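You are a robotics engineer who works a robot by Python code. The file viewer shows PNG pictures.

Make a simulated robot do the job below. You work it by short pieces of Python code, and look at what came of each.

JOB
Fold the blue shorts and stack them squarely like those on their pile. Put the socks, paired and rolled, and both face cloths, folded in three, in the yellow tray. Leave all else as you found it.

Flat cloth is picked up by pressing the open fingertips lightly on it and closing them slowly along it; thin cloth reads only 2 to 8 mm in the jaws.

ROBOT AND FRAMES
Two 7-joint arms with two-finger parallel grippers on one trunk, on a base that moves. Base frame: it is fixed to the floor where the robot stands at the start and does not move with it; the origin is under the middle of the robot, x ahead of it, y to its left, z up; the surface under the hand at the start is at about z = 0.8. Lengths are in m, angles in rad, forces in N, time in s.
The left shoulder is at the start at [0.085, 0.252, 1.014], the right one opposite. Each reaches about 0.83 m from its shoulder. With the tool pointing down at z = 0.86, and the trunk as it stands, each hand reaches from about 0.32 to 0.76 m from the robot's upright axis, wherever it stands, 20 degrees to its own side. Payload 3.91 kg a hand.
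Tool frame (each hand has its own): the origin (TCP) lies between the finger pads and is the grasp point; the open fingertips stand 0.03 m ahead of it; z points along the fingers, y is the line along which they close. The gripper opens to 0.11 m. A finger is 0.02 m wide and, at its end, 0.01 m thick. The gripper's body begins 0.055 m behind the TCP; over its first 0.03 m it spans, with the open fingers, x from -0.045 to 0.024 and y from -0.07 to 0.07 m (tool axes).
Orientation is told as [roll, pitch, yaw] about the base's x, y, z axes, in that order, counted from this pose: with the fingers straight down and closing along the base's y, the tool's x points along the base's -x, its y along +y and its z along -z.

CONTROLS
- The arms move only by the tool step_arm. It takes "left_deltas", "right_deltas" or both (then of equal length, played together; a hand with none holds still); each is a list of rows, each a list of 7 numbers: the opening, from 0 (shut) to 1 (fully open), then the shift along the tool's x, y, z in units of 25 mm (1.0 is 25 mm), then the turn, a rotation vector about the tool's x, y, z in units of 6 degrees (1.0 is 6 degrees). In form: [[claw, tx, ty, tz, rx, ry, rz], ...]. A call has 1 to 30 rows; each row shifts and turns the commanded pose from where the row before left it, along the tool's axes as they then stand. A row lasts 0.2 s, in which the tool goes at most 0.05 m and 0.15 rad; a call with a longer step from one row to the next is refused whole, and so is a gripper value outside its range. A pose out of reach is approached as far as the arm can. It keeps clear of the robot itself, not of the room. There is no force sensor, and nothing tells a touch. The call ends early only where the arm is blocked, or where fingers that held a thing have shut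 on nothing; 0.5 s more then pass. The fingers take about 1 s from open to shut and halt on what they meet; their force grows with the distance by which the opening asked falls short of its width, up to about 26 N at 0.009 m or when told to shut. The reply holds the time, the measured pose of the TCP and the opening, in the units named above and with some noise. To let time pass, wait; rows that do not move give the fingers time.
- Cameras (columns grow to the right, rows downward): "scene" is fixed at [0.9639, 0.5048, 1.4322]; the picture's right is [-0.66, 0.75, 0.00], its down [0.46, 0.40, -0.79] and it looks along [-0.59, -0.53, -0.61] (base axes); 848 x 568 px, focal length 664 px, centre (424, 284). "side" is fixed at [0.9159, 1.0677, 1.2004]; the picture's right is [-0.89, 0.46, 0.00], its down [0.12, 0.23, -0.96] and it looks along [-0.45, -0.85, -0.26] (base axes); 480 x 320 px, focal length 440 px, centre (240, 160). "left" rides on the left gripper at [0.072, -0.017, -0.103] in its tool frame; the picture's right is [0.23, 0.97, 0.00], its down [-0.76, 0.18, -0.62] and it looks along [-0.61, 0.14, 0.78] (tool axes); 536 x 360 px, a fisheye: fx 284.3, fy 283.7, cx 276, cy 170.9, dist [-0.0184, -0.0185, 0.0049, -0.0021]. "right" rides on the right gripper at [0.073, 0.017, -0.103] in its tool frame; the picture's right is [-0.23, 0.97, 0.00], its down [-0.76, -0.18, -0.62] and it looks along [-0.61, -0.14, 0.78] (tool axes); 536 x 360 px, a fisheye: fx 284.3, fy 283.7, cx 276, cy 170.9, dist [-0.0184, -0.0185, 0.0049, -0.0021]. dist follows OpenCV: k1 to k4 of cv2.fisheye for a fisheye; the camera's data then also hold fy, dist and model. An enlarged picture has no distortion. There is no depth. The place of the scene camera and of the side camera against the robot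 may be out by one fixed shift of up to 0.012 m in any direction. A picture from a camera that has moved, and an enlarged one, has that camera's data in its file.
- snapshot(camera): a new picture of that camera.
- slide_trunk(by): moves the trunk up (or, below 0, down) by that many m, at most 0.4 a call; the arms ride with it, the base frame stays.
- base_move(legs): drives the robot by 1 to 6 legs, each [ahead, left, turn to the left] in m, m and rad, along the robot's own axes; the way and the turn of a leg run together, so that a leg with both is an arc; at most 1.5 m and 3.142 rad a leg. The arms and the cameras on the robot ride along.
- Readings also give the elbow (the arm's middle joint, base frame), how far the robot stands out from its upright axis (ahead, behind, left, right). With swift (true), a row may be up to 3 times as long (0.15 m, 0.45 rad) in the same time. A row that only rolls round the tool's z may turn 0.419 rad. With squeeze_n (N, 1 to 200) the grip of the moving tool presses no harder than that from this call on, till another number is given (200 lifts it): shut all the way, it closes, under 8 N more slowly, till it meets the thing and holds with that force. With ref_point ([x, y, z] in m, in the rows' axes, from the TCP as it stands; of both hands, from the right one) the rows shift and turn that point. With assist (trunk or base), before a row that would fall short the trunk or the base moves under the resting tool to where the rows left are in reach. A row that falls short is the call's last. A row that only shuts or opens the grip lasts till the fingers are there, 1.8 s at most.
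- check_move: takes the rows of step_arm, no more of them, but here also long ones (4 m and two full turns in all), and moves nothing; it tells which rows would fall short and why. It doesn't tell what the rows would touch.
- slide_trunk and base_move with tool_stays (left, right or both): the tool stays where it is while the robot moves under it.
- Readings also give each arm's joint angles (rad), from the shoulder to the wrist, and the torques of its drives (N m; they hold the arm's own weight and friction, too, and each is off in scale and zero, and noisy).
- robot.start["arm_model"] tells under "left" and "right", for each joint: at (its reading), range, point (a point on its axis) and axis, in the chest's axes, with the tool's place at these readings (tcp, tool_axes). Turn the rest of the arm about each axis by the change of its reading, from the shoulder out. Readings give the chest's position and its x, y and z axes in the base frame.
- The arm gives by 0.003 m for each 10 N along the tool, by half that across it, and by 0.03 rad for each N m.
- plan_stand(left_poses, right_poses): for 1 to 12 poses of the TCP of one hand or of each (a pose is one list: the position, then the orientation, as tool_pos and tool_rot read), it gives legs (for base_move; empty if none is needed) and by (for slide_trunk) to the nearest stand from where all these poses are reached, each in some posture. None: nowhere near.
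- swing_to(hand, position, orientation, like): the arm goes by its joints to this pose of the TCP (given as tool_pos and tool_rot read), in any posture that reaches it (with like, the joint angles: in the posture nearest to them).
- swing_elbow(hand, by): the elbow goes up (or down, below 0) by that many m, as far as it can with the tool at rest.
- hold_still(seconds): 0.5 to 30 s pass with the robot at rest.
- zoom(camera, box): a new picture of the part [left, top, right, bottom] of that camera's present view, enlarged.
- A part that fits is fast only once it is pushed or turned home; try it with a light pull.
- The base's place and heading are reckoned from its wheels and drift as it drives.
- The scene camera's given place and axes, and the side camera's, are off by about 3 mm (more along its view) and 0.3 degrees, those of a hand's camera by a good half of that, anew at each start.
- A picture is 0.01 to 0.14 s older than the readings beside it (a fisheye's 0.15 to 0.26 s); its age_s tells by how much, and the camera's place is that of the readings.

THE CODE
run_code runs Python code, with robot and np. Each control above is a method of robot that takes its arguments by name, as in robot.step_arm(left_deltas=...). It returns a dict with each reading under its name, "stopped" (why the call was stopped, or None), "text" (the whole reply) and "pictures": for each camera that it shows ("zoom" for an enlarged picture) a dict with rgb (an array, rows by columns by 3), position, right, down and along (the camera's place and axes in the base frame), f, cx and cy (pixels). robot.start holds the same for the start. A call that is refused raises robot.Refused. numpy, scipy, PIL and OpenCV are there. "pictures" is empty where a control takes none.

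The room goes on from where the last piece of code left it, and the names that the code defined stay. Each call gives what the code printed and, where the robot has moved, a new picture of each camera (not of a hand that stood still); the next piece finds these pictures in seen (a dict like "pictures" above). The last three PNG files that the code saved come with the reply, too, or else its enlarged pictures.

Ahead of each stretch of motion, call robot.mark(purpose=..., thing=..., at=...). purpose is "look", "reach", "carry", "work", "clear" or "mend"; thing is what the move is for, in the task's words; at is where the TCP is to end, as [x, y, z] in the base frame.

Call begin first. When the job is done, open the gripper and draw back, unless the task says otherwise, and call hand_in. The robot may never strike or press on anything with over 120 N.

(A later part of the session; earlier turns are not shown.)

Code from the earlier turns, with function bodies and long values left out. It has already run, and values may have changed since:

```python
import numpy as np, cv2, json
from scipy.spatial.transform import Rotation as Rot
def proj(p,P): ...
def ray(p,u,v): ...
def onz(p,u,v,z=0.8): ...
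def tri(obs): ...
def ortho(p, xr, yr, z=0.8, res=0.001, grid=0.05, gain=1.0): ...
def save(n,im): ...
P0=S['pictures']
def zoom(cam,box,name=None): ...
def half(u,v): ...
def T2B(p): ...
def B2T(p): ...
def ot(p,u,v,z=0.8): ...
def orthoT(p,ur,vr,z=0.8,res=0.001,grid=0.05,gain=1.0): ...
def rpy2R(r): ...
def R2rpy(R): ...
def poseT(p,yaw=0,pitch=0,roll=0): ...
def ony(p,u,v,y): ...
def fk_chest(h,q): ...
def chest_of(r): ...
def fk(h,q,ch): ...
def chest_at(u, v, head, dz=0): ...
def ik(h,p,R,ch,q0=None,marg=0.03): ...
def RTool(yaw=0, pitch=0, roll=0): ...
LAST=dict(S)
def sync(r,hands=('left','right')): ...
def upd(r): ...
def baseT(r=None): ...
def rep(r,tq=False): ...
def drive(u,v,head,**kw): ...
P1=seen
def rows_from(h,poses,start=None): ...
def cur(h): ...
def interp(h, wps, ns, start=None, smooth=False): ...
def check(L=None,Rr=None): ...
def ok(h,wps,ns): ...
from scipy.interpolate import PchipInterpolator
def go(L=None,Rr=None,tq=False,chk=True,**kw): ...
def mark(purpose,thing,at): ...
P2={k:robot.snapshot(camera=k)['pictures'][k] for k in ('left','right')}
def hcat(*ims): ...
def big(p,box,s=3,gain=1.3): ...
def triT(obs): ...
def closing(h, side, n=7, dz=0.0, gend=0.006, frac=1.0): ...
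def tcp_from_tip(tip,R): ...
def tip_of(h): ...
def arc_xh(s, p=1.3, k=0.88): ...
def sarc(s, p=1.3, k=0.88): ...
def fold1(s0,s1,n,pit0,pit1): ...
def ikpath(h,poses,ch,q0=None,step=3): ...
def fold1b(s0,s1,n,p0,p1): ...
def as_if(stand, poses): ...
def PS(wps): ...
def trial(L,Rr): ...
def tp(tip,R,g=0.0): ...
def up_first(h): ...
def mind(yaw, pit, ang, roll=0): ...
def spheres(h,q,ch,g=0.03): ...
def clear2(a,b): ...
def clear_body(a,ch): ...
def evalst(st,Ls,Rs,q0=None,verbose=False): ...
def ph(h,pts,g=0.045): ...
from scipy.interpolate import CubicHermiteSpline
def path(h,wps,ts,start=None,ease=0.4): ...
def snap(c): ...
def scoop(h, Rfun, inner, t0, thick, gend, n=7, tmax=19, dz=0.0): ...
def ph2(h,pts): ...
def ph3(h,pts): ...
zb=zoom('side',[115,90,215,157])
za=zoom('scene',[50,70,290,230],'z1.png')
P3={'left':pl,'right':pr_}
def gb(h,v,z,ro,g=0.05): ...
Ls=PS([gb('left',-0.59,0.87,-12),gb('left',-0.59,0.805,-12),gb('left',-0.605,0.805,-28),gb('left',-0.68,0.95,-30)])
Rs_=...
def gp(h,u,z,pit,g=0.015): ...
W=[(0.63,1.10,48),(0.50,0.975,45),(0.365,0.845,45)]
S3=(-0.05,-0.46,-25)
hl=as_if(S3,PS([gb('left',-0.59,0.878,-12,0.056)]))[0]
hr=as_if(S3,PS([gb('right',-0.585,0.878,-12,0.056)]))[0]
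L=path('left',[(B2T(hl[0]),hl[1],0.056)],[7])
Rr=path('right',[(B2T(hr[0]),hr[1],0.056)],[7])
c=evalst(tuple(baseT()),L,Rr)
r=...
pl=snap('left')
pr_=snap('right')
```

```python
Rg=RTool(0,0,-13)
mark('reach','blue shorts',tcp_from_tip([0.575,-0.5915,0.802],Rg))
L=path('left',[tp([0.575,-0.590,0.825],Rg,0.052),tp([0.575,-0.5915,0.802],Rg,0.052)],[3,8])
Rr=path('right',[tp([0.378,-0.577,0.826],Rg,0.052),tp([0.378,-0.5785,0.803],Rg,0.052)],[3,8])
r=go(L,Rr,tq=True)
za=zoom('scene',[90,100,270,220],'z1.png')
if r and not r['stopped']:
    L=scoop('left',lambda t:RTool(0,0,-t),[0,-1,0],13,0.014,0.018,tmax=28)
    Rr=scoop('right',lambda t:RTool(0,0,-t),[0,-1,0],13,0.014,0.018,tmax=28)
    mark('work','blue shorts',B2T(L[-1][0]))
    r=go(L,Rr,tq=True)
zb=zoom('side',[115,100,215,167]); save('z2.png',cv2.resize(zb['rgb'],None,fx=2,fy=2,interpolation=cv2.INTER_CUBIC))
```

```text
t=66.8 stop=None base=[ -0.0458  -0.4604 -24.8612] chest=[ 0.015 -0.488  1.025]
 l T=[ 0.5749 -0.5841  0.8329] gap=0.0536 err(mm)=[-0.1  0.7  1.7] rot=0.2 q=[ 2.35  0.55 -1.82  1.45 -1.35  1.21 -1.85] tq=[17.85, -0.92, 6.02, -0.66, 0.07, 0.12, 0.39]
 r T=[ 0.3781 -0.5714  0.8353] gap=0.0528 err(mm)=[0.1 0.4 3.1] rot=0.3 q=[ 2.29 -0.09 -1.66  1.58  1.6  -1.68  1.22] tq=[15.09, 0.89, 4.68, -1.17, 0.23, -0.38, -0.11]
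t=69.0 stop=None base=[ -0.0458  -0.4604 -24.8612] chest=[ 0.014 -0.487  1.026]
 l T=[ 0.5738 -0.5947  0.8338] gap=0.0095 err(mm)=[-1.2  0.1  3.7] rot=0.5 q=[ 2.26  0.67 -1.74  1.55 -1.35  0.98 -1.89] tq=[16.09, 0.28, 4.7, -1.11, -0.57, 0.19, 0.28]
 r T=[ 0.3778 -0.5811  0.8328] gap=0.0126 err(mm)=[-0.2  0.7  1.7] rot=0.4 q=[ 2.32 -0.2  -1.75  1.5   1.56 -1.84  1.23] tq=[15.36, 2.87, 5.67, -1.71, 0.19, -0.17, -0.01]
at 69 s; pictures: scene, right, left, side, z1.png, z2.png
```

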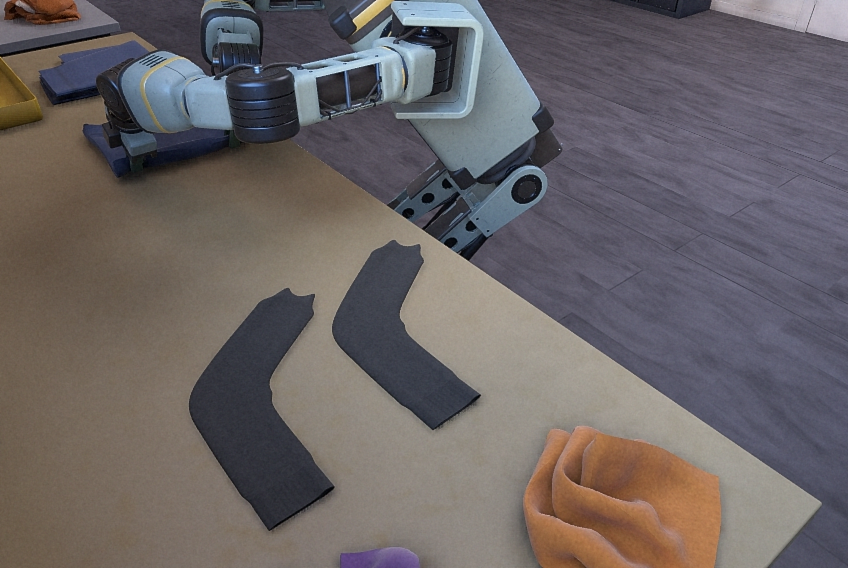

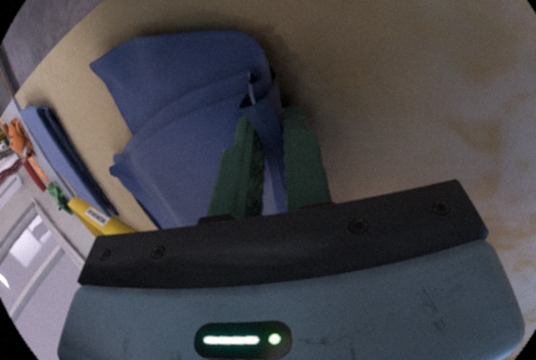

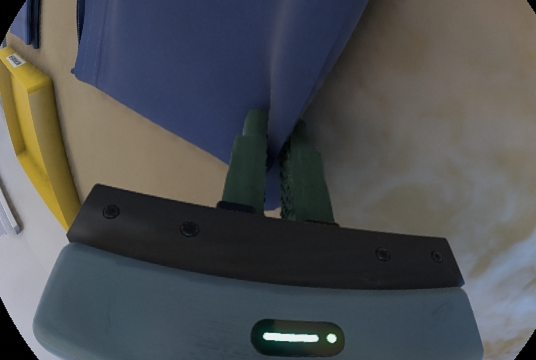

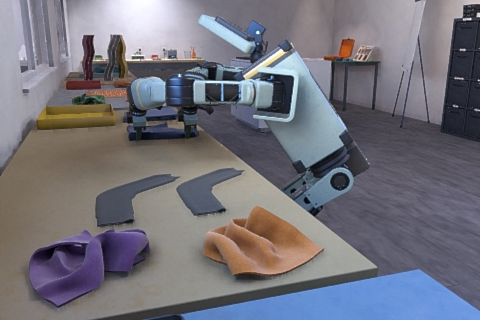

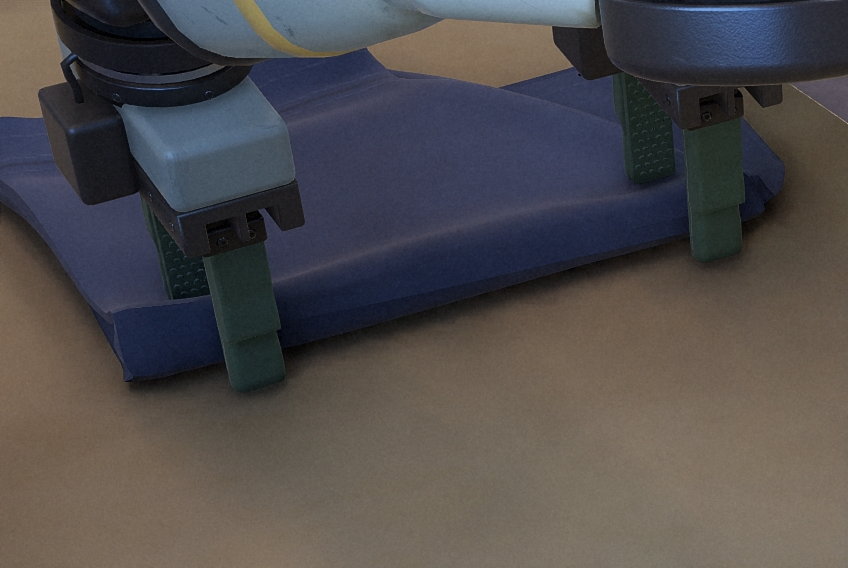

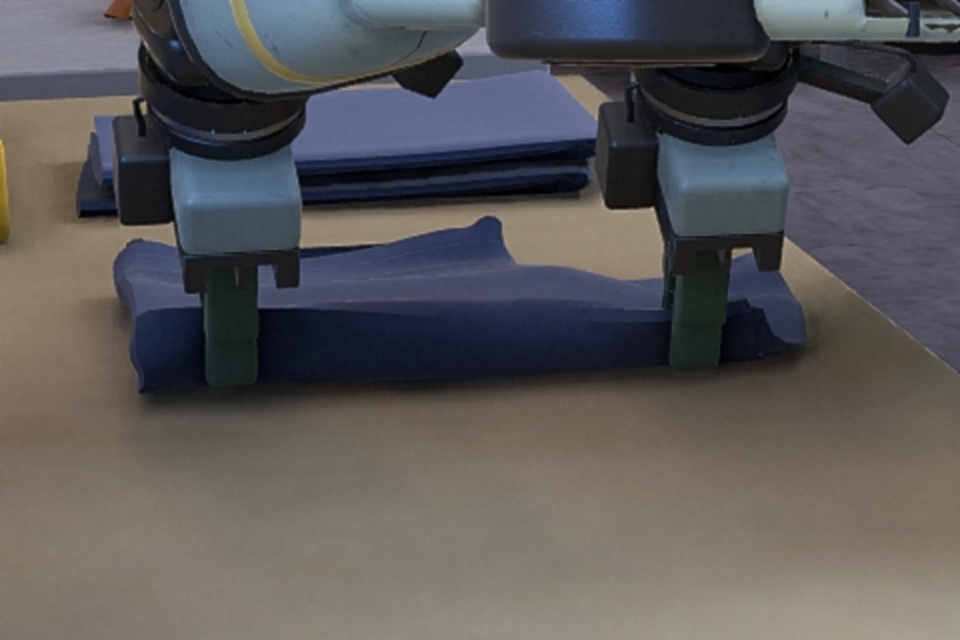

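```python
tl,tr=tip_of('left'),tip_of('right'); c0=(tl+tr)/2; hv=(tl-tr)/2; hv[2]=0; print(tl,tr,c0,hv)
def two(keys,ts,hv=hv,g=0.0):
    # keys: (u,v,z,psi,tau) including the start
    K=np.array(keys,float); t=np.array(ts,float); D=PchipInterpolator(t,K).derivative()(t)
    D[0]=0.4*(K[1]-K[0])/(t[1]-t[0]); D[-1]=0.4*(K[-1]-K[-2])/(t[-1]-t[-2])
    X=CubicHermiteSpline(t,K,D)(np.arange(1,ts[-1]+1)); L=[];Rr=[]
    for x in X:
        Rz=Rot.from_euler('z',x[3],degrees=True).as_matrix(); R=Rz@RTool(0,0,-x[4])
        L.append((T2B(tcp_from_tip(x[:3]+Rz@hv,R)),R,g)); Rr.append((T2B(tcp_from_tip(x[:3]-Rz@hv,R)),R,g))
    return L,Rr
b=baseT(); hd=np.deg2rad(b[2]); cf=np.array([b[0]+0.74*np.cos(hd),b[1]+0.74*np.sin(hd)])
keys=[(c0[0],c0[1],c0[2],0,28),(0.485,-0.635,0.90,3,28),(0.52,-0.69,1.03,18,32),(cf[0],cf[1],1.115,90+b[2]+2,46)]
L,Rr=two(keys,[0,6,13,25])
print(evalst(tuple(b),L[::3],Rr[::3],verbose=True))
print(trial(L,Rr))
```

```text
[ 0.575      -0.60888709  0.80362348] [ 0.378      -0.59588709  0.80462348] [ 0.4765     -0.60238709  0.80412348] [ 0.0985 -0.0065  0.    ]
[0.    0.054 0.1   1.515] [ 2.28  0.67 -1.74  1.56 -1.35  1.   -1.87] [ 2.33 -0.19 -1.73  1.52  1.58 -1.85  1.24] low 0.858
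[0.    0.054 0.105 1.505] [ 2.35  0.62 -1.7   1.5  -1.3   1.08 -1.84] [ 2.41 -0.13 -1.67  1.54  1.62 -1.91  1.17] low 0.908
[0.    0.054 0.101 1.413] [ 2.43  0.56 -1.67  1.41 -1.26  1.16 -1.81] [ 2.5  -0.07 -1.6   1.54  1.65 -1.96  1.05] low 0.963
[0.    0.054 0.129 1.295] [ 2.52  0.49 -1.64  1.3  -1.23  1.22 -1.73] [ 2.62  0.   -1.59  1.5   1.67 -1.98  0.82] low 0.999
[0.    0.054 0.161 1.19 ] [ 2.59  0.44 -1.64  1.19 -1.24  1.24 -1.62] [ 2.69  0.07 -1.58  1.45  1.6  -1.97  0.54] low 1.008
[0.    0.053 0.174 1.153] [ 2.65  0.4  -1.67  1.15 -1.3   1.21 -1.42] [ 2.73  0.14 -1.6   1.42  1.5  -1.88  0.22] low 1.015
[0.    0.053 0.188 1.154] [ 2.71  0.36 -1.74  1.15 -1.42  1.17 -1.11] [ 2.73  0.22 -1.61  1.36  1.38 -1.69 -0.14] low 1.023
[0.    0.053 0.201 1.128] [ 2.77  0.29 -1.81  1.13 -1.54  1.18 -0.82] [ 2.69  0.27 -1.6   1.25  1.33 -1.48 -0.48] low 1.023
[0.    0.053 0.209 1.068] [ 2.8   0.21 -1.86  1.07 -1.6   1.22 -0.66] [ 2.66  0.28 -1.57  1.13  1.34 -1.34 -0.72] low 1.019
[0.    0.053 0.1   1.068]
every row is in reach
at 69 s; pictures: scene, side
```

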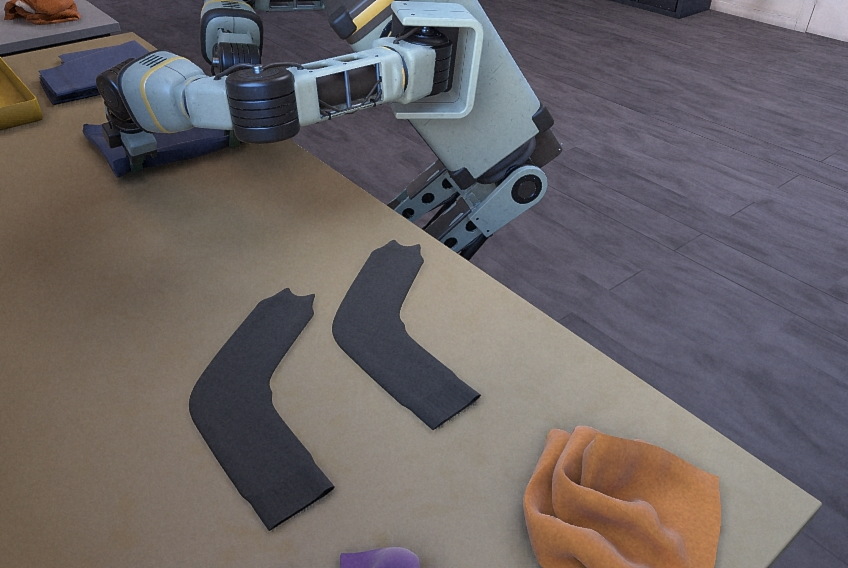

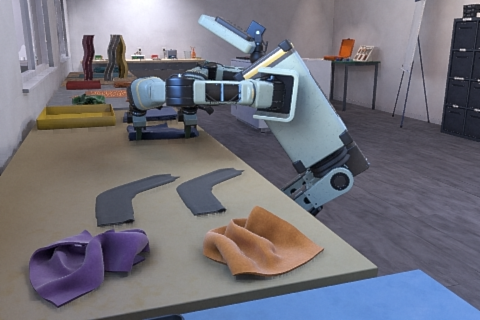

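```python
mark('carry','blue shorts',B2T(L[-1][0]))
r=go(L,Rr); KEY=keys[-1]
zb=zoom('side',[70,30,250,150]); save('z2.png',cv2.resize(zb['rgb'],None,fx=2,fy=2,interpolation=cv2.INTER_CUBIC))
```

```text
t=74.5 stop=None base=[ -0.0458  -0.4604 -24.8612] chest=[ 0.015 -0.488  1.025]
 l T=[ 0.6505 -0.6754  1.1351] gap=0.0080 err(mm)=[ 0.5 -0.5 -0.7] rot=0.2 q=[ 2.75  0.22 -1.77  1.05 -1.67  1.26 -0.67]
 r T=[ 0.5624 -0.8504  1.1354] gap=0.0109 err(mm)=[ 1.   0.9 -0.4] rot=0.4 q=[ 2.65  0.27 -1.56  1.11  1.33 -1.33 -0.74]
at 75 s; pictures: scene, right, left, side, z2.png
```

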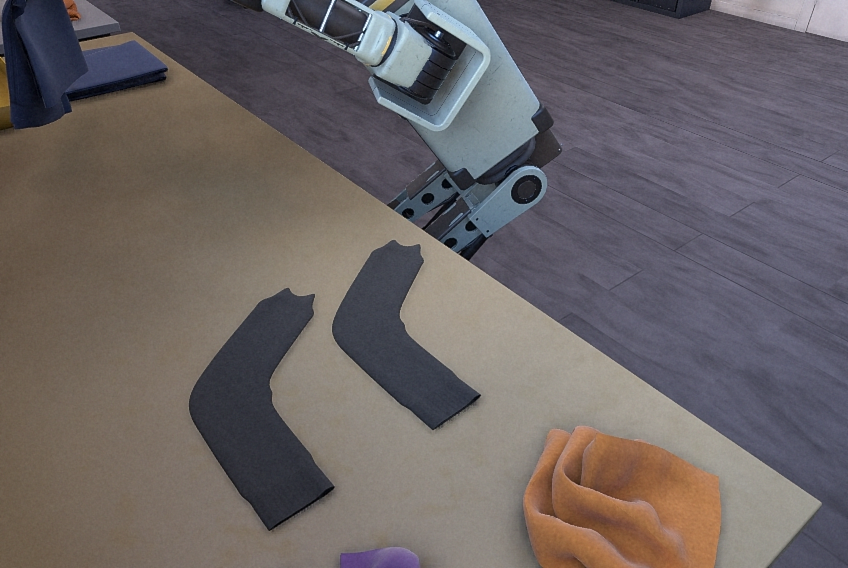

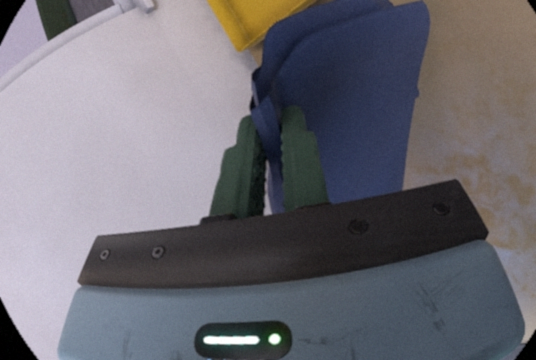

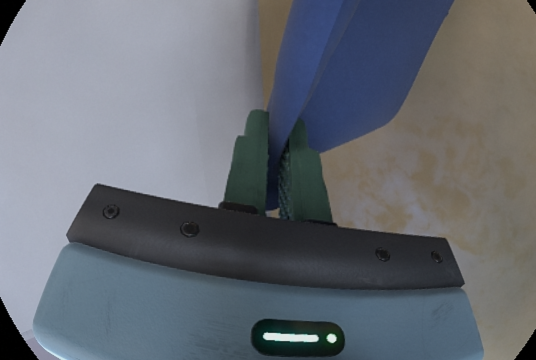

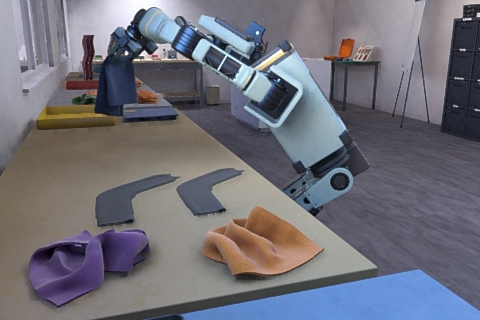

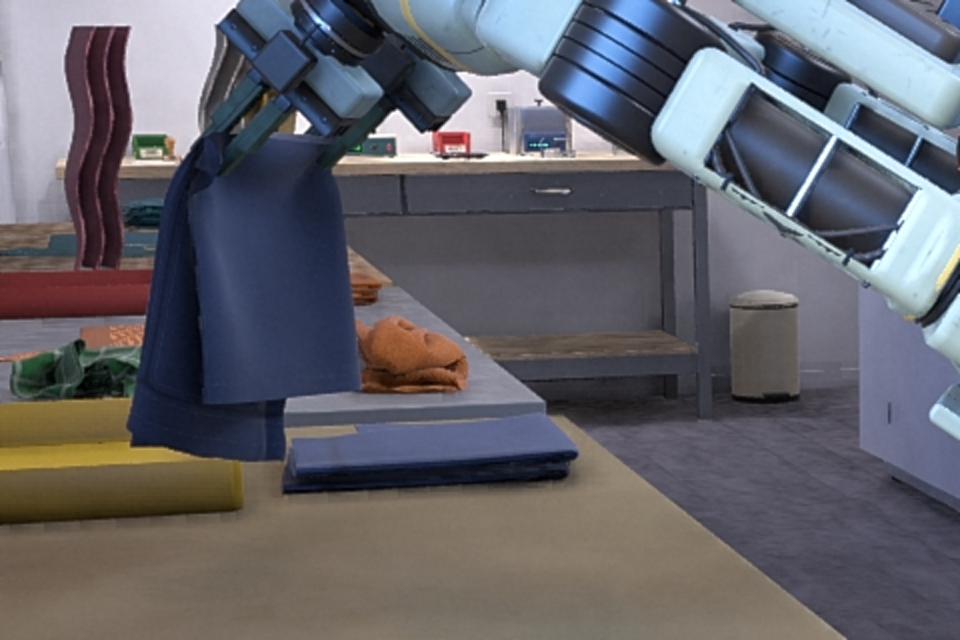

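```python
def onv(p,u,v,vv):
    d=B2T(ray(p,u,v)); o=B2T(p['position']); return np.round(o+d*(vv-o[1])/d[1],3)
print(onv(zb,*half(135,443),-0.66),onv(zb,*half(280,460),-0.81),onv(zb,*half(205,403),-0.67))
mark('carry','blue shorts',[0.585,-1.075,1.135])
r=drive(-0.135,-1.172,0)
print(tip_of('left'),tip_of('right'))
zb=zoom('side',[70,30,250,150]); save('z2.png',cv2.resize(zb['rgb'],None,fx=2,fy=2,interpolation=cv2.INTER_CUBIC))
pl=snap('left'); pr_=snap('right'); P4={'left':pl,'right':pr_}
save('o1.png',hcat(orthoT(pl,(0.22,0.72),(-1.42,-0.95),z=0.826,res=0.0008,gain=1.3,grid=0.05),orthoT(pr_,(0.22,0.72),(-1.42,-0.95),z=0.826,res=0.0008,gain=1.5,grid=0.05)))
```

```text
[ 0.739 -0.66   0.916] [ 0.626 -0.81   0.874] [ 0.685 -0.67   0.943]
t=81.2 stop=None base=[-0.1348 -1.1649  0.1197] chest=[-0.068 -1.169  1.025]
 l T=[ 0.5865 -1.0696  1.1357] gap=0.0080 err(mm)=[0. 0. 0.] rot=0.0 q=[ 2.75  0.22 -1.77  1.05 -1.67  1.26 -0.67]
 r T=[ 0.5814 -1.2655  1.1359] gap=0.0105 err(mm)=[0. 0. 0.] rot=0.0 q=[ 2.65  0.27 -1.56  1.11  1.33 -1.33 -0.74]
[ 0.60814729 -1.0687537   1.11492834] [ 0.60304377 -1.26455427  1.11515   ]
at 82 s; pictures: scene, right, left, side, z2.png, o1.png
```

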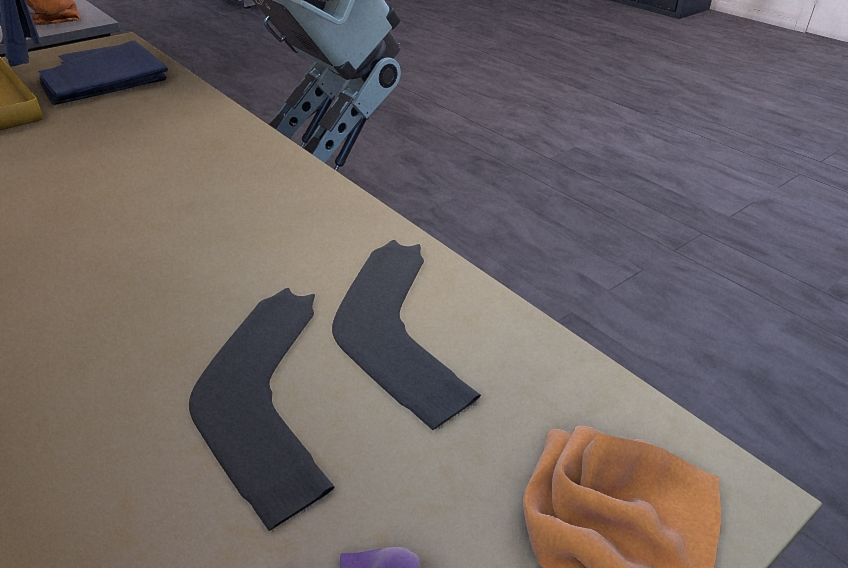

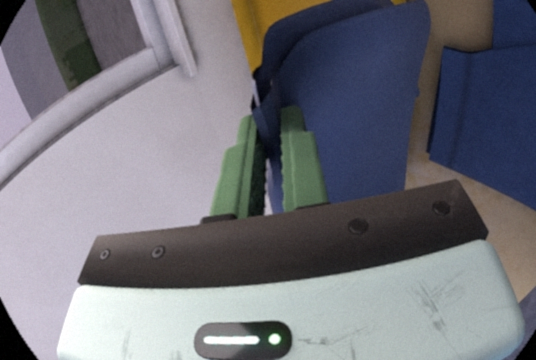

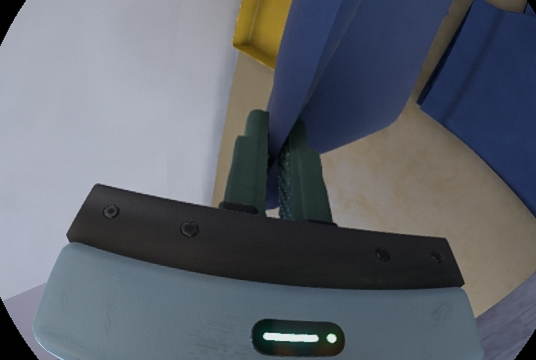

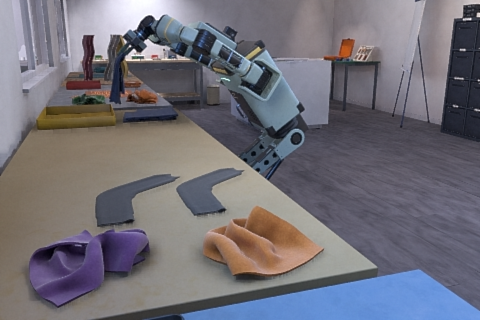

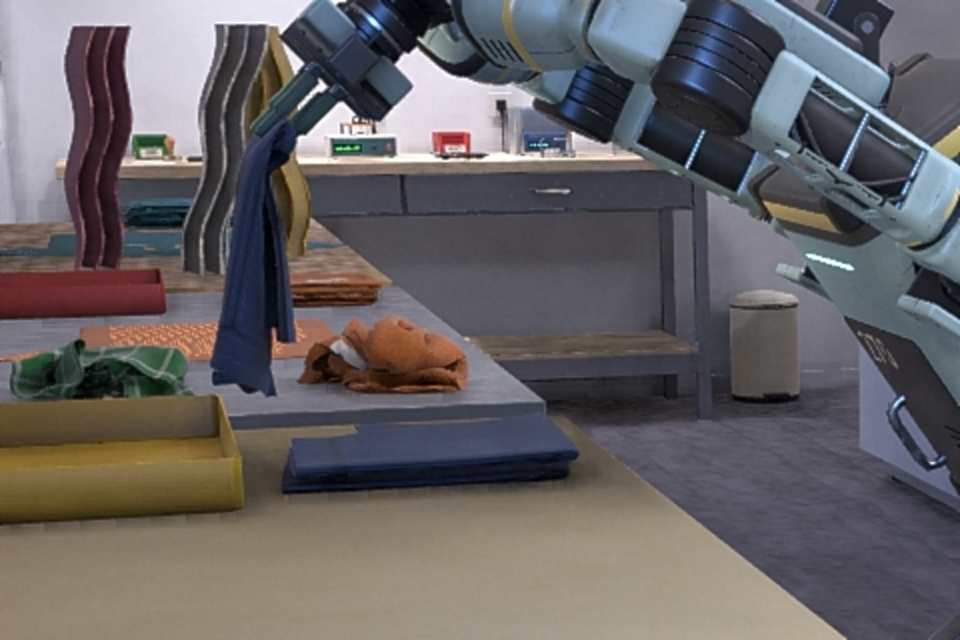

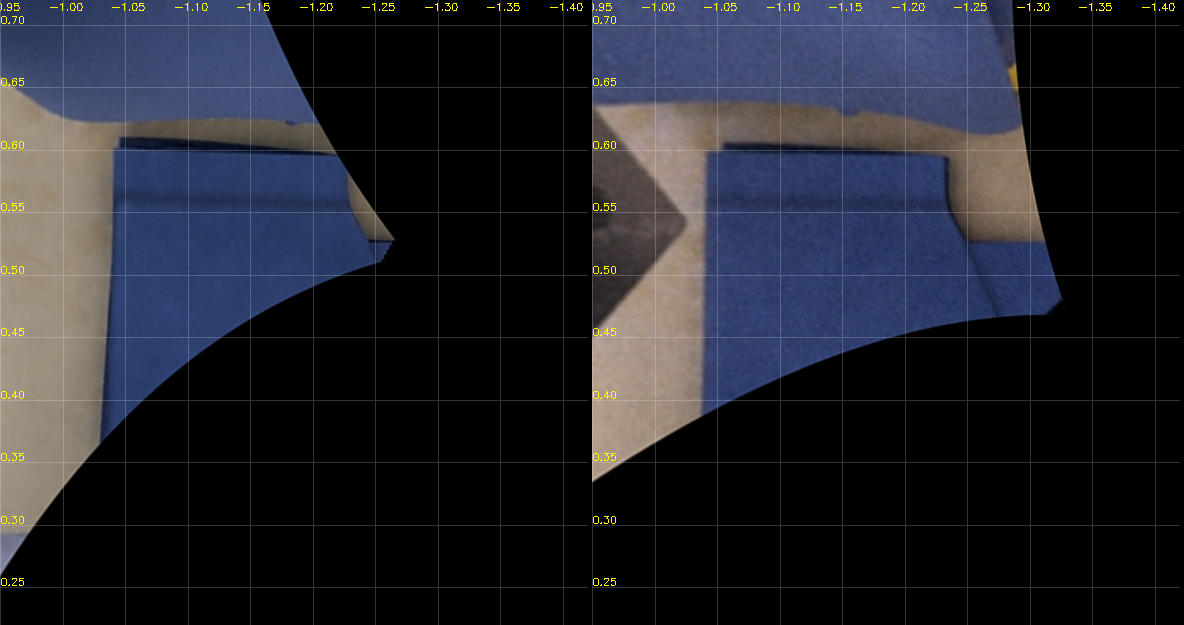

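```python
tl,tr=tip_of('left'),tip_of('right'); c1=(tl+tr)/2
psi=KEY[3]+baseT()[2]-b[2]; print(c1,psi)
keys=[(c1[0],c1[1],c1[2],psi,46),(0.575,-1.175,1.055,psi,46),(0.52,-1.176,0.995,psi,46),(0.43,-1.176,0.916,psi,47),(0.365,-1.176,0.85,psi,48)]
L,Rr=two(keys,[0,5,10,17,24])
print(evalst(tuple(baseT()),L[::4],Rr[::4]))
mark('carry','blue shorts',B2T(L[-1][0]))
r=go(L,Rr,tq=True)
zb=zoom('side',[110,85,200,145]); save('z2.png',cv2.resize(zb['rgb'],None,fx=2,fy=2,interpolation=cv2.INTER_CUBIC))
za=zoom('scene',[25,15,185,122],'z1.png')
pl=snap('left'); pr_=snap('right')
save('o1.png',hcat(orthoT(pl,(0.22,0.72),(-1.42,-0.95),z=0.835,res=0.0008,gain=1.3,grid=0.05),orthoT(pr_,(0.22,0.72),(-1.42,-0.95),z=0.835,res=0.0008,gain=1.5,grid=0.05)))
```

```text
[ 0.60559553 -1.16665398  1.11503917] 92.1197
[0.    0.052 0.064 1.101]
t=87.1 stop=None base=[-0.1348 -1.1649  0.1197] chest=[-0.068 -1.169  1.025]
 l T=[ 0.3458 -1.0785  0.8705] gap=0.0080 err(mm)=[ 0.2 -0.4  0.4] rot=0.3 q=[ 2.53  0.44 -1.96  2.34 -2.3   1.52  0.47] tq=[14.86, 0.7, 4.86, -0.59, -0.53, 0.88, 0.4]
 r T=[ 0.3398 -1.2753  0.8707] gap=0.0105 err(mm)=[-0.1  0.1  0.6] rot=0.4 q=[ 2.38  0.58 -1.82  2.41  0.76 -1.57  0.3 ] tq=[14.88, 0.94, 5.63, -1.18, -0.64, -0.71, 0.0]
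at 87 s; pictures: scene, right, left, side, z2.png, z1.png, o1.png
```

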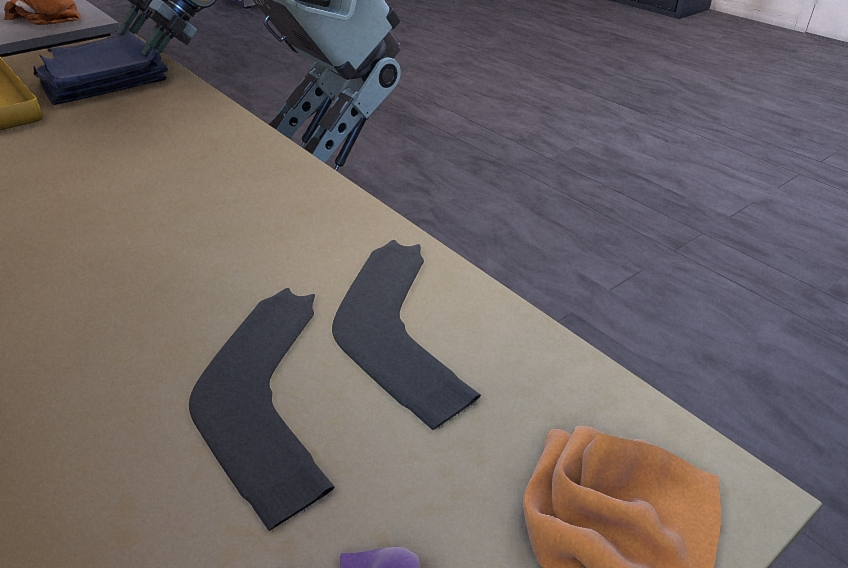

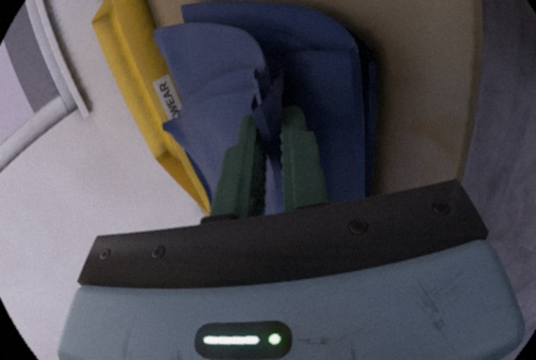

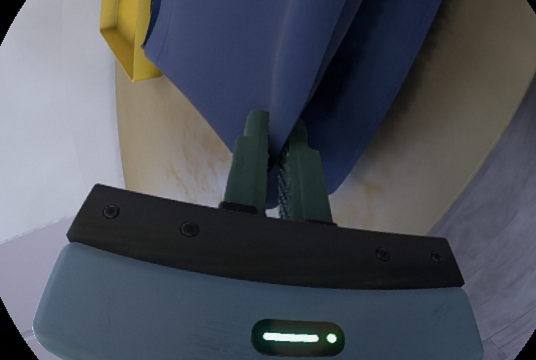

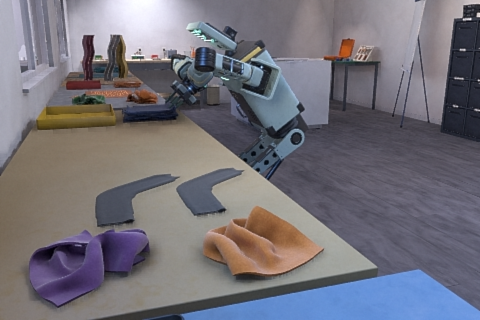

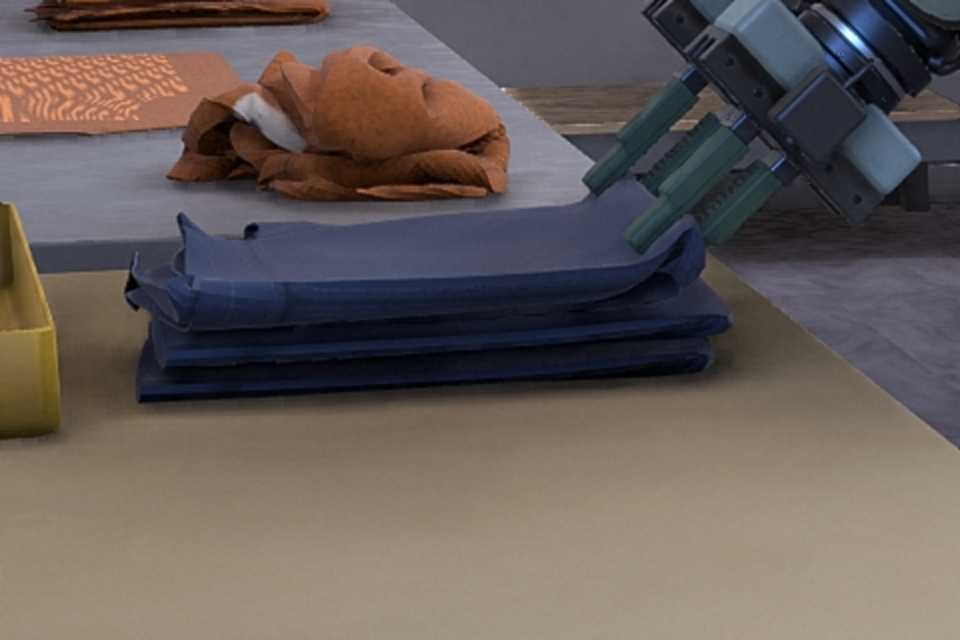

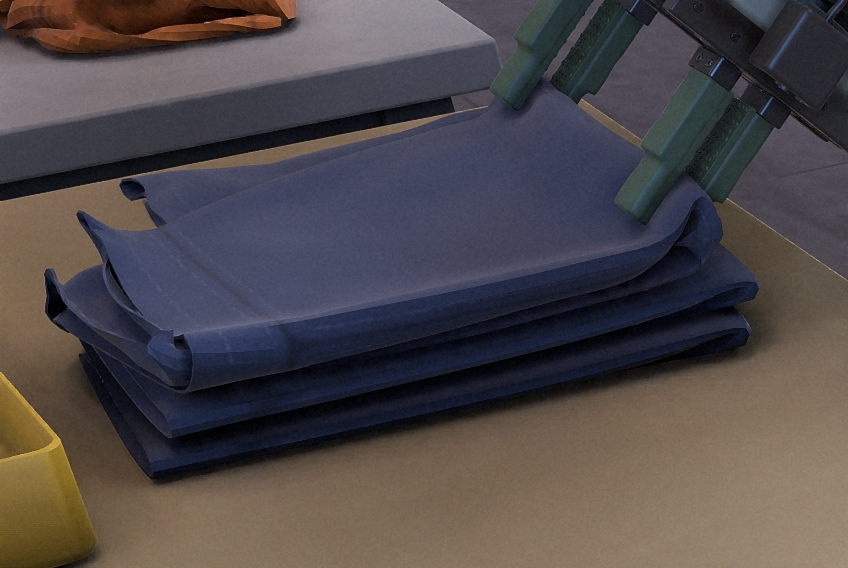

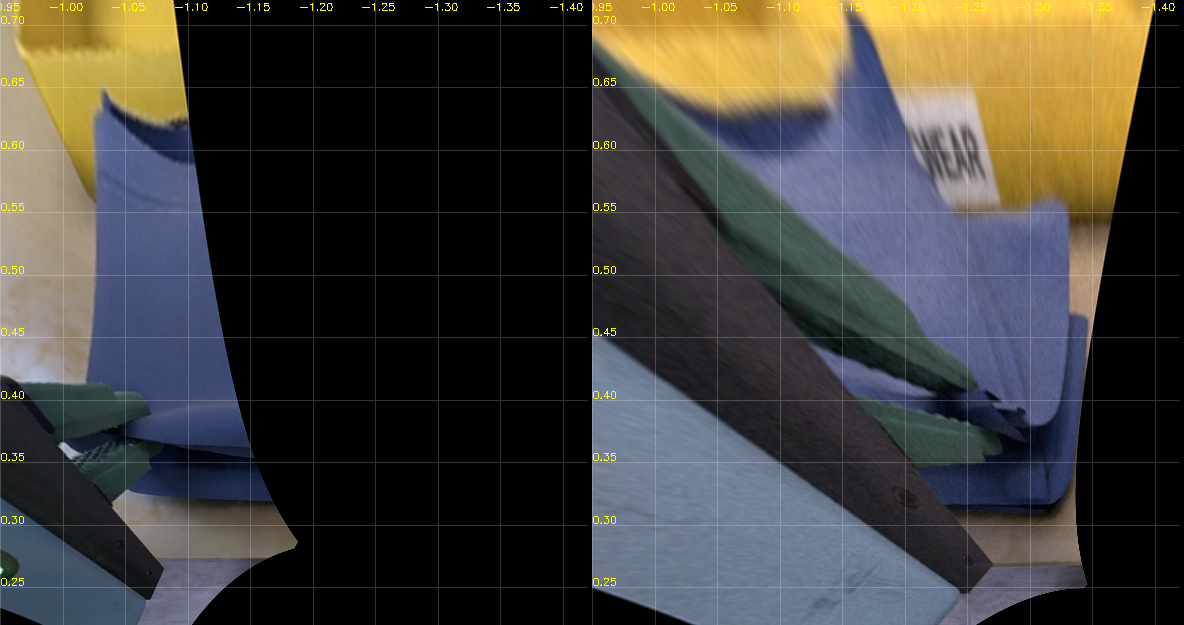

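```python
for n,a,b_ in [('my waist c low',(186,389),(190,331)),('my band seam low',(290,367),(284,324)),('my band seam top',(275,327),(280,285)),('pile waist c',(173,436),(165,366)),('my fold',(720,235),(704,258)),('pile fold',(757,288),(733,318)),('my waist outer',(79,212),(181,214)),('my waist outer2',(49,270),(135,254)),('my hem outer',(122,182),(246,226)),('upper finger',(640,221),(637,252))]:
    print(n,triT([(za,*a),(zb,*half(*b_))]))
print(tip_of('left'))
```

```text
my waist c low (array([ 0.5811, -1.0996,  0.8288]), array([0.0052, 0.0052]))
my band seam low (array([ 0.5376, -1.0894,  0.8317]), array([0.0052, 0.0052]))
my band seam top (array([ 0.5385, -1.0889,  0.8507]), array([0.0051, 0.0051]))
pile waist c (array([ 0.5948, -1.0859,  0.8146]), array([0.005, 0.005]))
my fold (array([ 0.3391, -1.0619,  0.858 ]), array([0.0038, 0.0038]))
pile fold (array([ 0.3239, -1.0741,  0.8258]), array([0.0038, 0.0038]))
my waist outer (array([ 0.5717, -1.2765,  0.8609]), array([0.0049, 0.0049]))
my waist outer2 (array([ 0.5969, -1.2511,  0.8451]), array([0.0053, 0.0053]))
my hem outer (array([ 0.5311, -1.3887,  0.8378]), array([0.0055, 0.0055]))
upper finger (array([ 0.3637, -1.1034,  0.8574]), array([0.0058, 0.0058]))
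[ 0.3678523  -1.07732698  0.85      ]
at 87 s; pictures: none, as the robot has not moved
```

```python
keys=[(0.365,-1.176,0.85,psi,48),(0.366,-1.183,0.846,psi,48)]
L,Rr=two(keys,[0,2]); mark('carry','blue shorts',B2T(L[-1][0])); r=go(L,Rr)
def release(h,lowside,g1,back,up,Rend=None,n=(3,6,10)):
    p,R,g=cur(h); g0=LAST[h+'_finger_gap']; y=B2T(R[:,1]); y=y*np.sign(y@np.array(lowside,float))
    p1=p-y*(g1-g0)/2
    out=[]
    for i in range(1,n[0]+1):
        f=i/n[0]; out.append((T2B(p+(p1-p)*f),R,g0+(g1-g0)*f))
    return out+path(h,[(p1+back,R,g1),(p1+up,Rend if Rend is not None else R,g1+0.01)],[n[1]-n[0],n[2]-n[0]],start=(p1,R,g1))
Re=RTool(psi,25)
L=release('left',[0,0,-1],0.032,np.array([-0.035,0,0.012]),np.array([-0.03,0,0.10]),Re)
Rr=release('right',[0,0,-1],0.032,np.array([-0.035,0,0.012]),np.array([-0.03,0,0.10]),Re)
print(evalst(tuple(baseT()),L[::2],Rr[::2]))
mark('clear','blue shorts',B2T(L[-1][0])); r=go(L,Rr)
zb=zoom('side',[110,85,200,145]); save('z2.png',cv2.resize(zb['rgb'],None,fx=2,fy=2,interpolation=cv2.INTER_CUBIC))
za=zoom('scene',[25,15,185,122],'z1.png')
```

```text
t=87.9 stop=None base=[-0.1348 -1.1649  0.2343] chest=[-0.068 -1.169  1.025]
 l T=[ 0.3464 -1.0845  0.8667] gap=0.0080 err(mm)=[-0.1  0.7  0.6] rot=0.2 q=[ 2.52  0.42 -1.96  2.32 -2.3   1.52  0.48]
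 r T=[ 0.341  -1.2811  0.867 ] gap=0.0105 err(mm)=[0.2 1.4 0.9] rot=0.4 q=[ 2.37  0.61 -1.83  2.41  0.74 -1.55  0.29]
[0.003 0.051 0.025 2.206]
t=90.4 stop=None base=[-0.1348 -1.1649  0.1197] chest=[-0.068 -1.169  1.024]
 l T=[ 0.3247 -1.085   0.9761] gap=0.0423 err(mm)=[ 0.1 -0.2  1.1] rot=0.3 q=[ 2.63  0.52 -1.59  2.11 -1.57  1.55  0.06]
 r T=[ 0.3185 -1.282   0.9746] gap=0.0423 err(mm)=[0.5 0.2 0.5] rot=0.4 q=[ 2.58  0.62 -1.53  2.19  1.56 -1.61 -0.04]
at 90 s; pictures: scene, right, left, side, z2.png, z1.png
```

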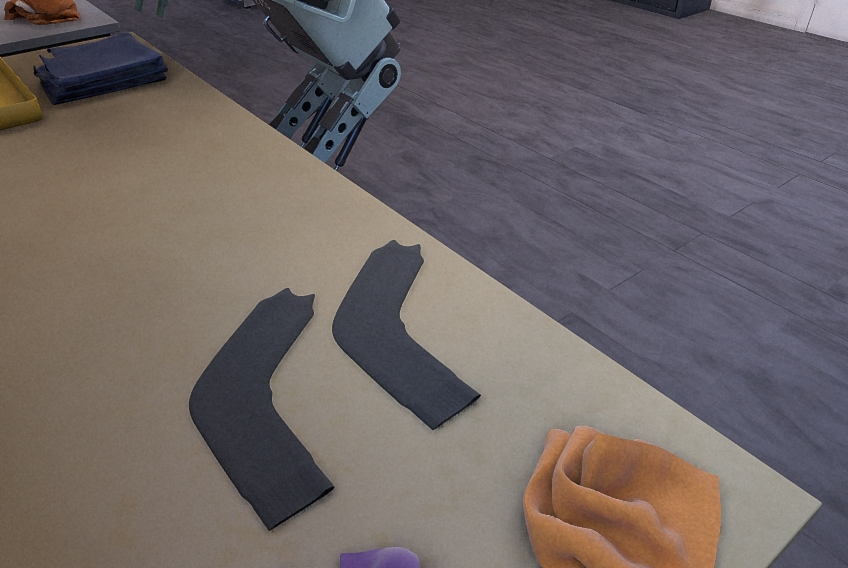

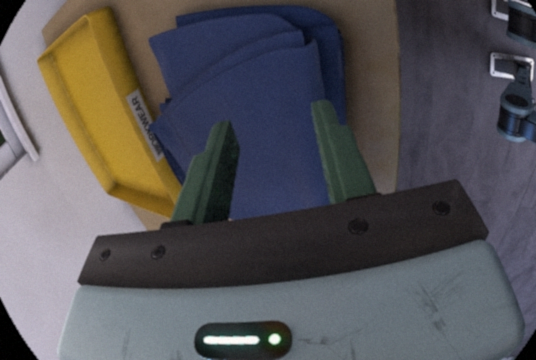

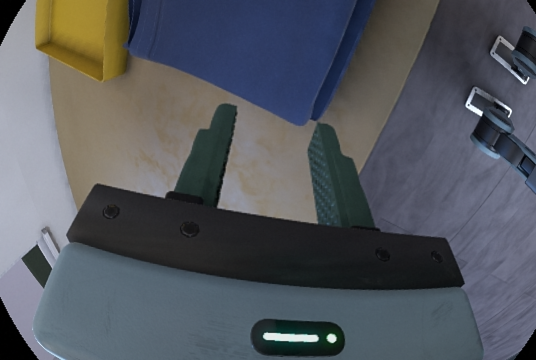

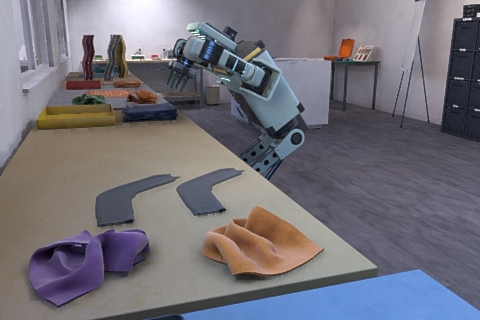

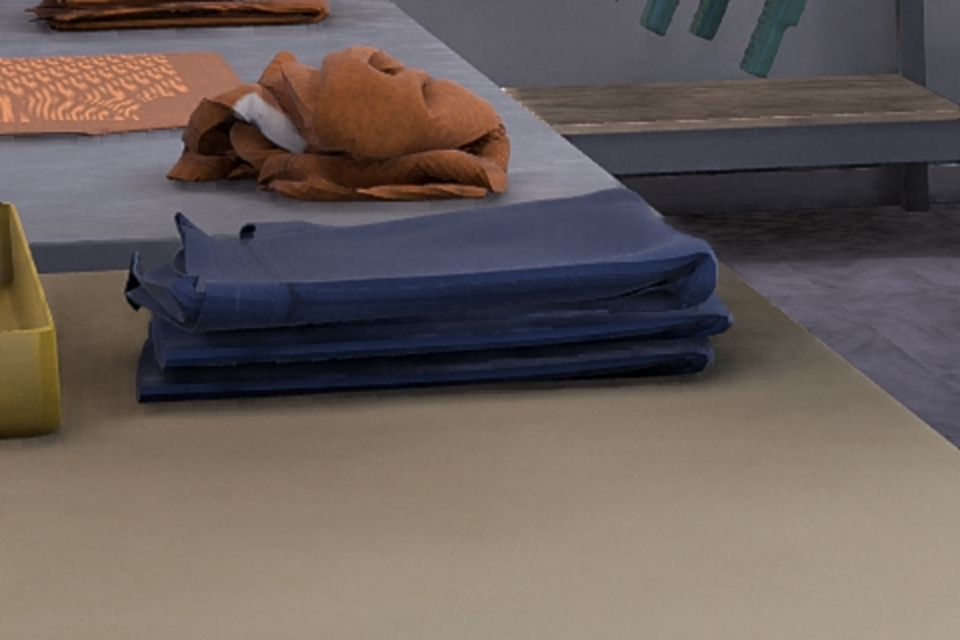

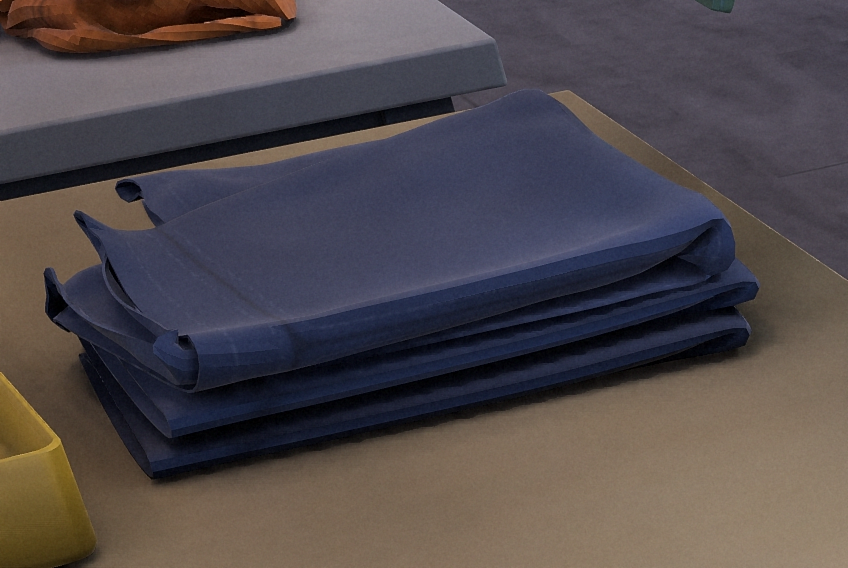

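```python
pl=snap('left'); pr_=snap('right'); P5={'left':pl,'right':pr_}
save('o1.png',hcat(orthoT(pl,(0.24,0.72),(-1.42,-0.95),z=0.845,res=0.0008,gain=1.4,grid=0.05),orthoT(pr_,(0.24,0.72),(-1.42,-0.95),z=0.845,res=0.0008,gain=1.7,grid=0.05)))
save('o2.png',hcat(orthoT(pl,(0.24,0.72),(-1.42,-0.95),z=0.82,res=0.0008,gain=1.4,grid=0.05),orthoT(pr_,(0.24,0.72),(-1.42,-0.95),z=0.82,res=0.0008,gain=1.7,grid=0.05)))
save('o3.png',hcat(big(pr_,(20,0,400,240),2,1.7),big(pl,(20,0,400,240),2,1.4)))
print('tray near-left rim',triT([(pl,104,79),(P3['left'],103,167),(P2['left'],0,0)][:2]))
for n,p,q in [('near right rim',pr_,(86,14)),('far right rim',pr_,(39,61)),('far left rim',pl,(37,47)),('near left rim',pl,(104,79)),('far left rim',pr_,(110,193))]:
    print(n,ot(p,*q,0.847))
```

```text
tray near-left rim (array([ 0.6557, -0.9806,  0.8398]), array([0.0022, 0.0022]))
near right rim [ 0.6501 -1.4029  0.847 ]
far right rim [ 0.9456 -1.3866  0.847 ]
far left rim [ 0.9548 -0.9851  0.847 ]
near left rim [ 0.6414 -0.9863  0.847 ]
far left rim [ 0.924  -0.9954  0.847 ]
at 90 s; pictures: o1.png, o2.png, o3.png
```

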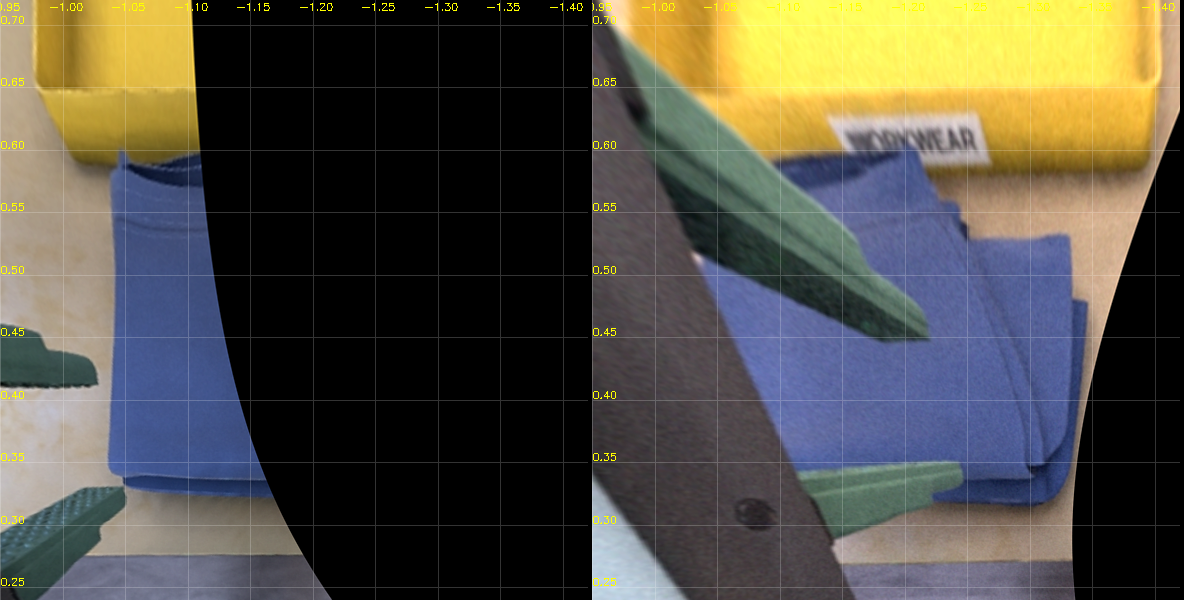

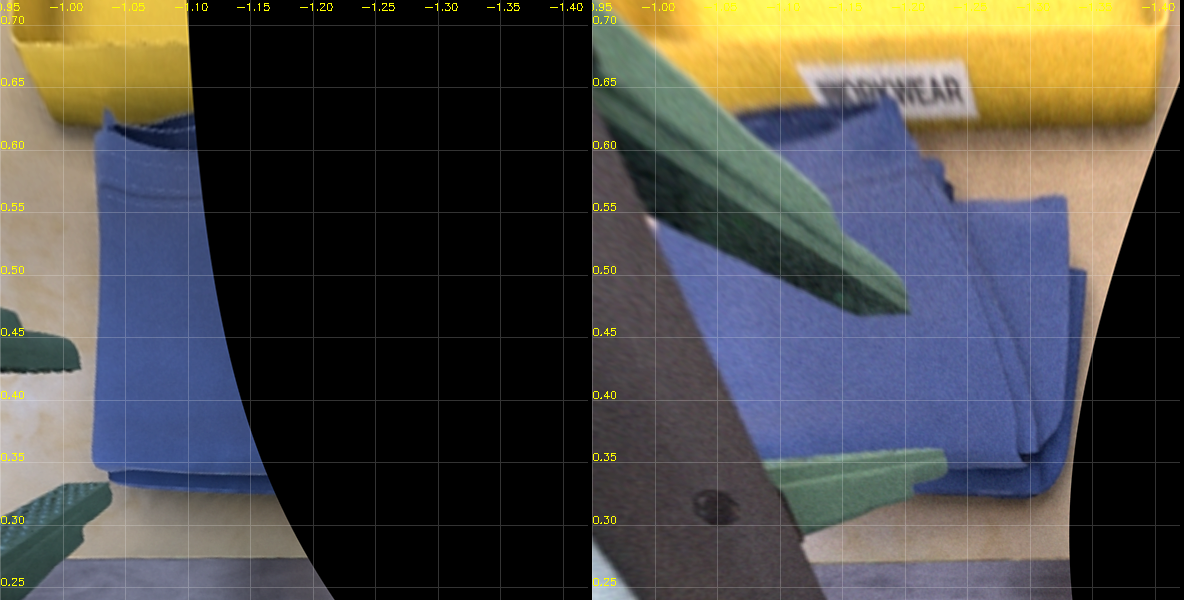

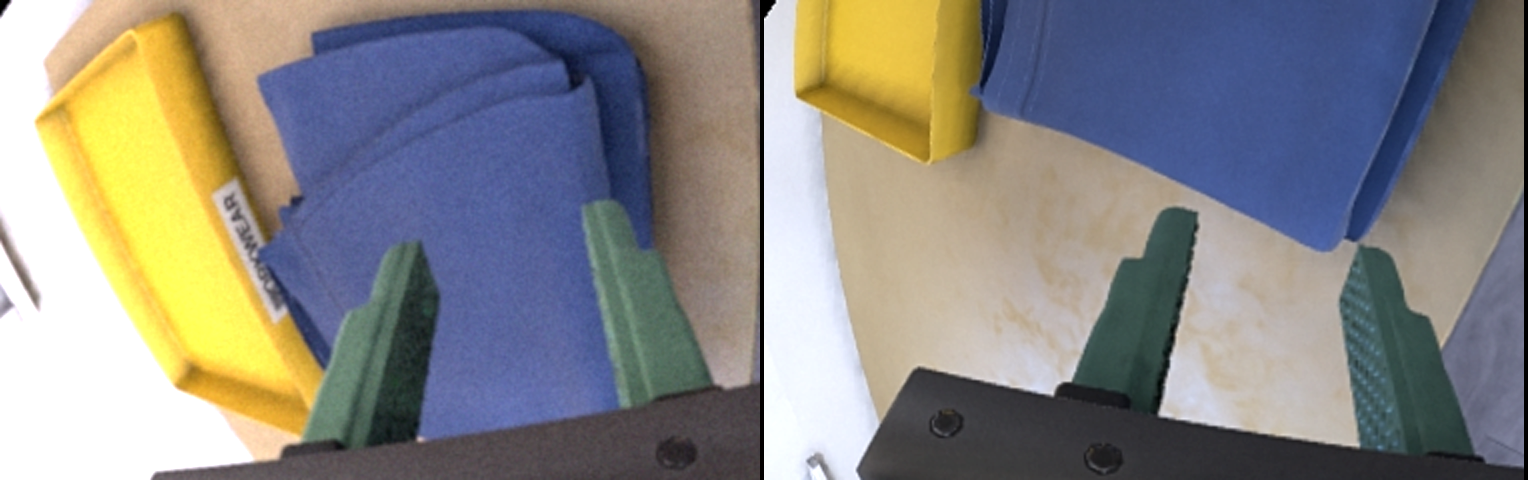

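```python
zs1=zoom('scene',[150,220,640,548])
save('o1.png',orthoT(zs1,(0.25,0.85),(-0.15,0.35),z=0.803,res=0.0007,gain=1.5,grid=0.05))
save('o2.png',hcat(orthoT(P0['left'],(0.25,0.85),(-0.15,0.35),z=0.801,res=0.001,gain=1.2,grid=0.05),orthoT(P1['left'],(0.25,0.85),(-0.15,0.35),z=0.801,res=0.001,gain=1.2,grid=0.05)))
z1=zoom('scene',[230,440,370,535]); z2=zoom('scene',[240,275,350,349])
save('z1.png',hcat(cv2.resize(z1['rgb'],None,fx=.75,fy=.75),cv2.resize(z2['rgb'],None,fx=.75,fy=.75)))
```

```text
at 90 s; pictures: o1.png, o2.png, z1.png
```

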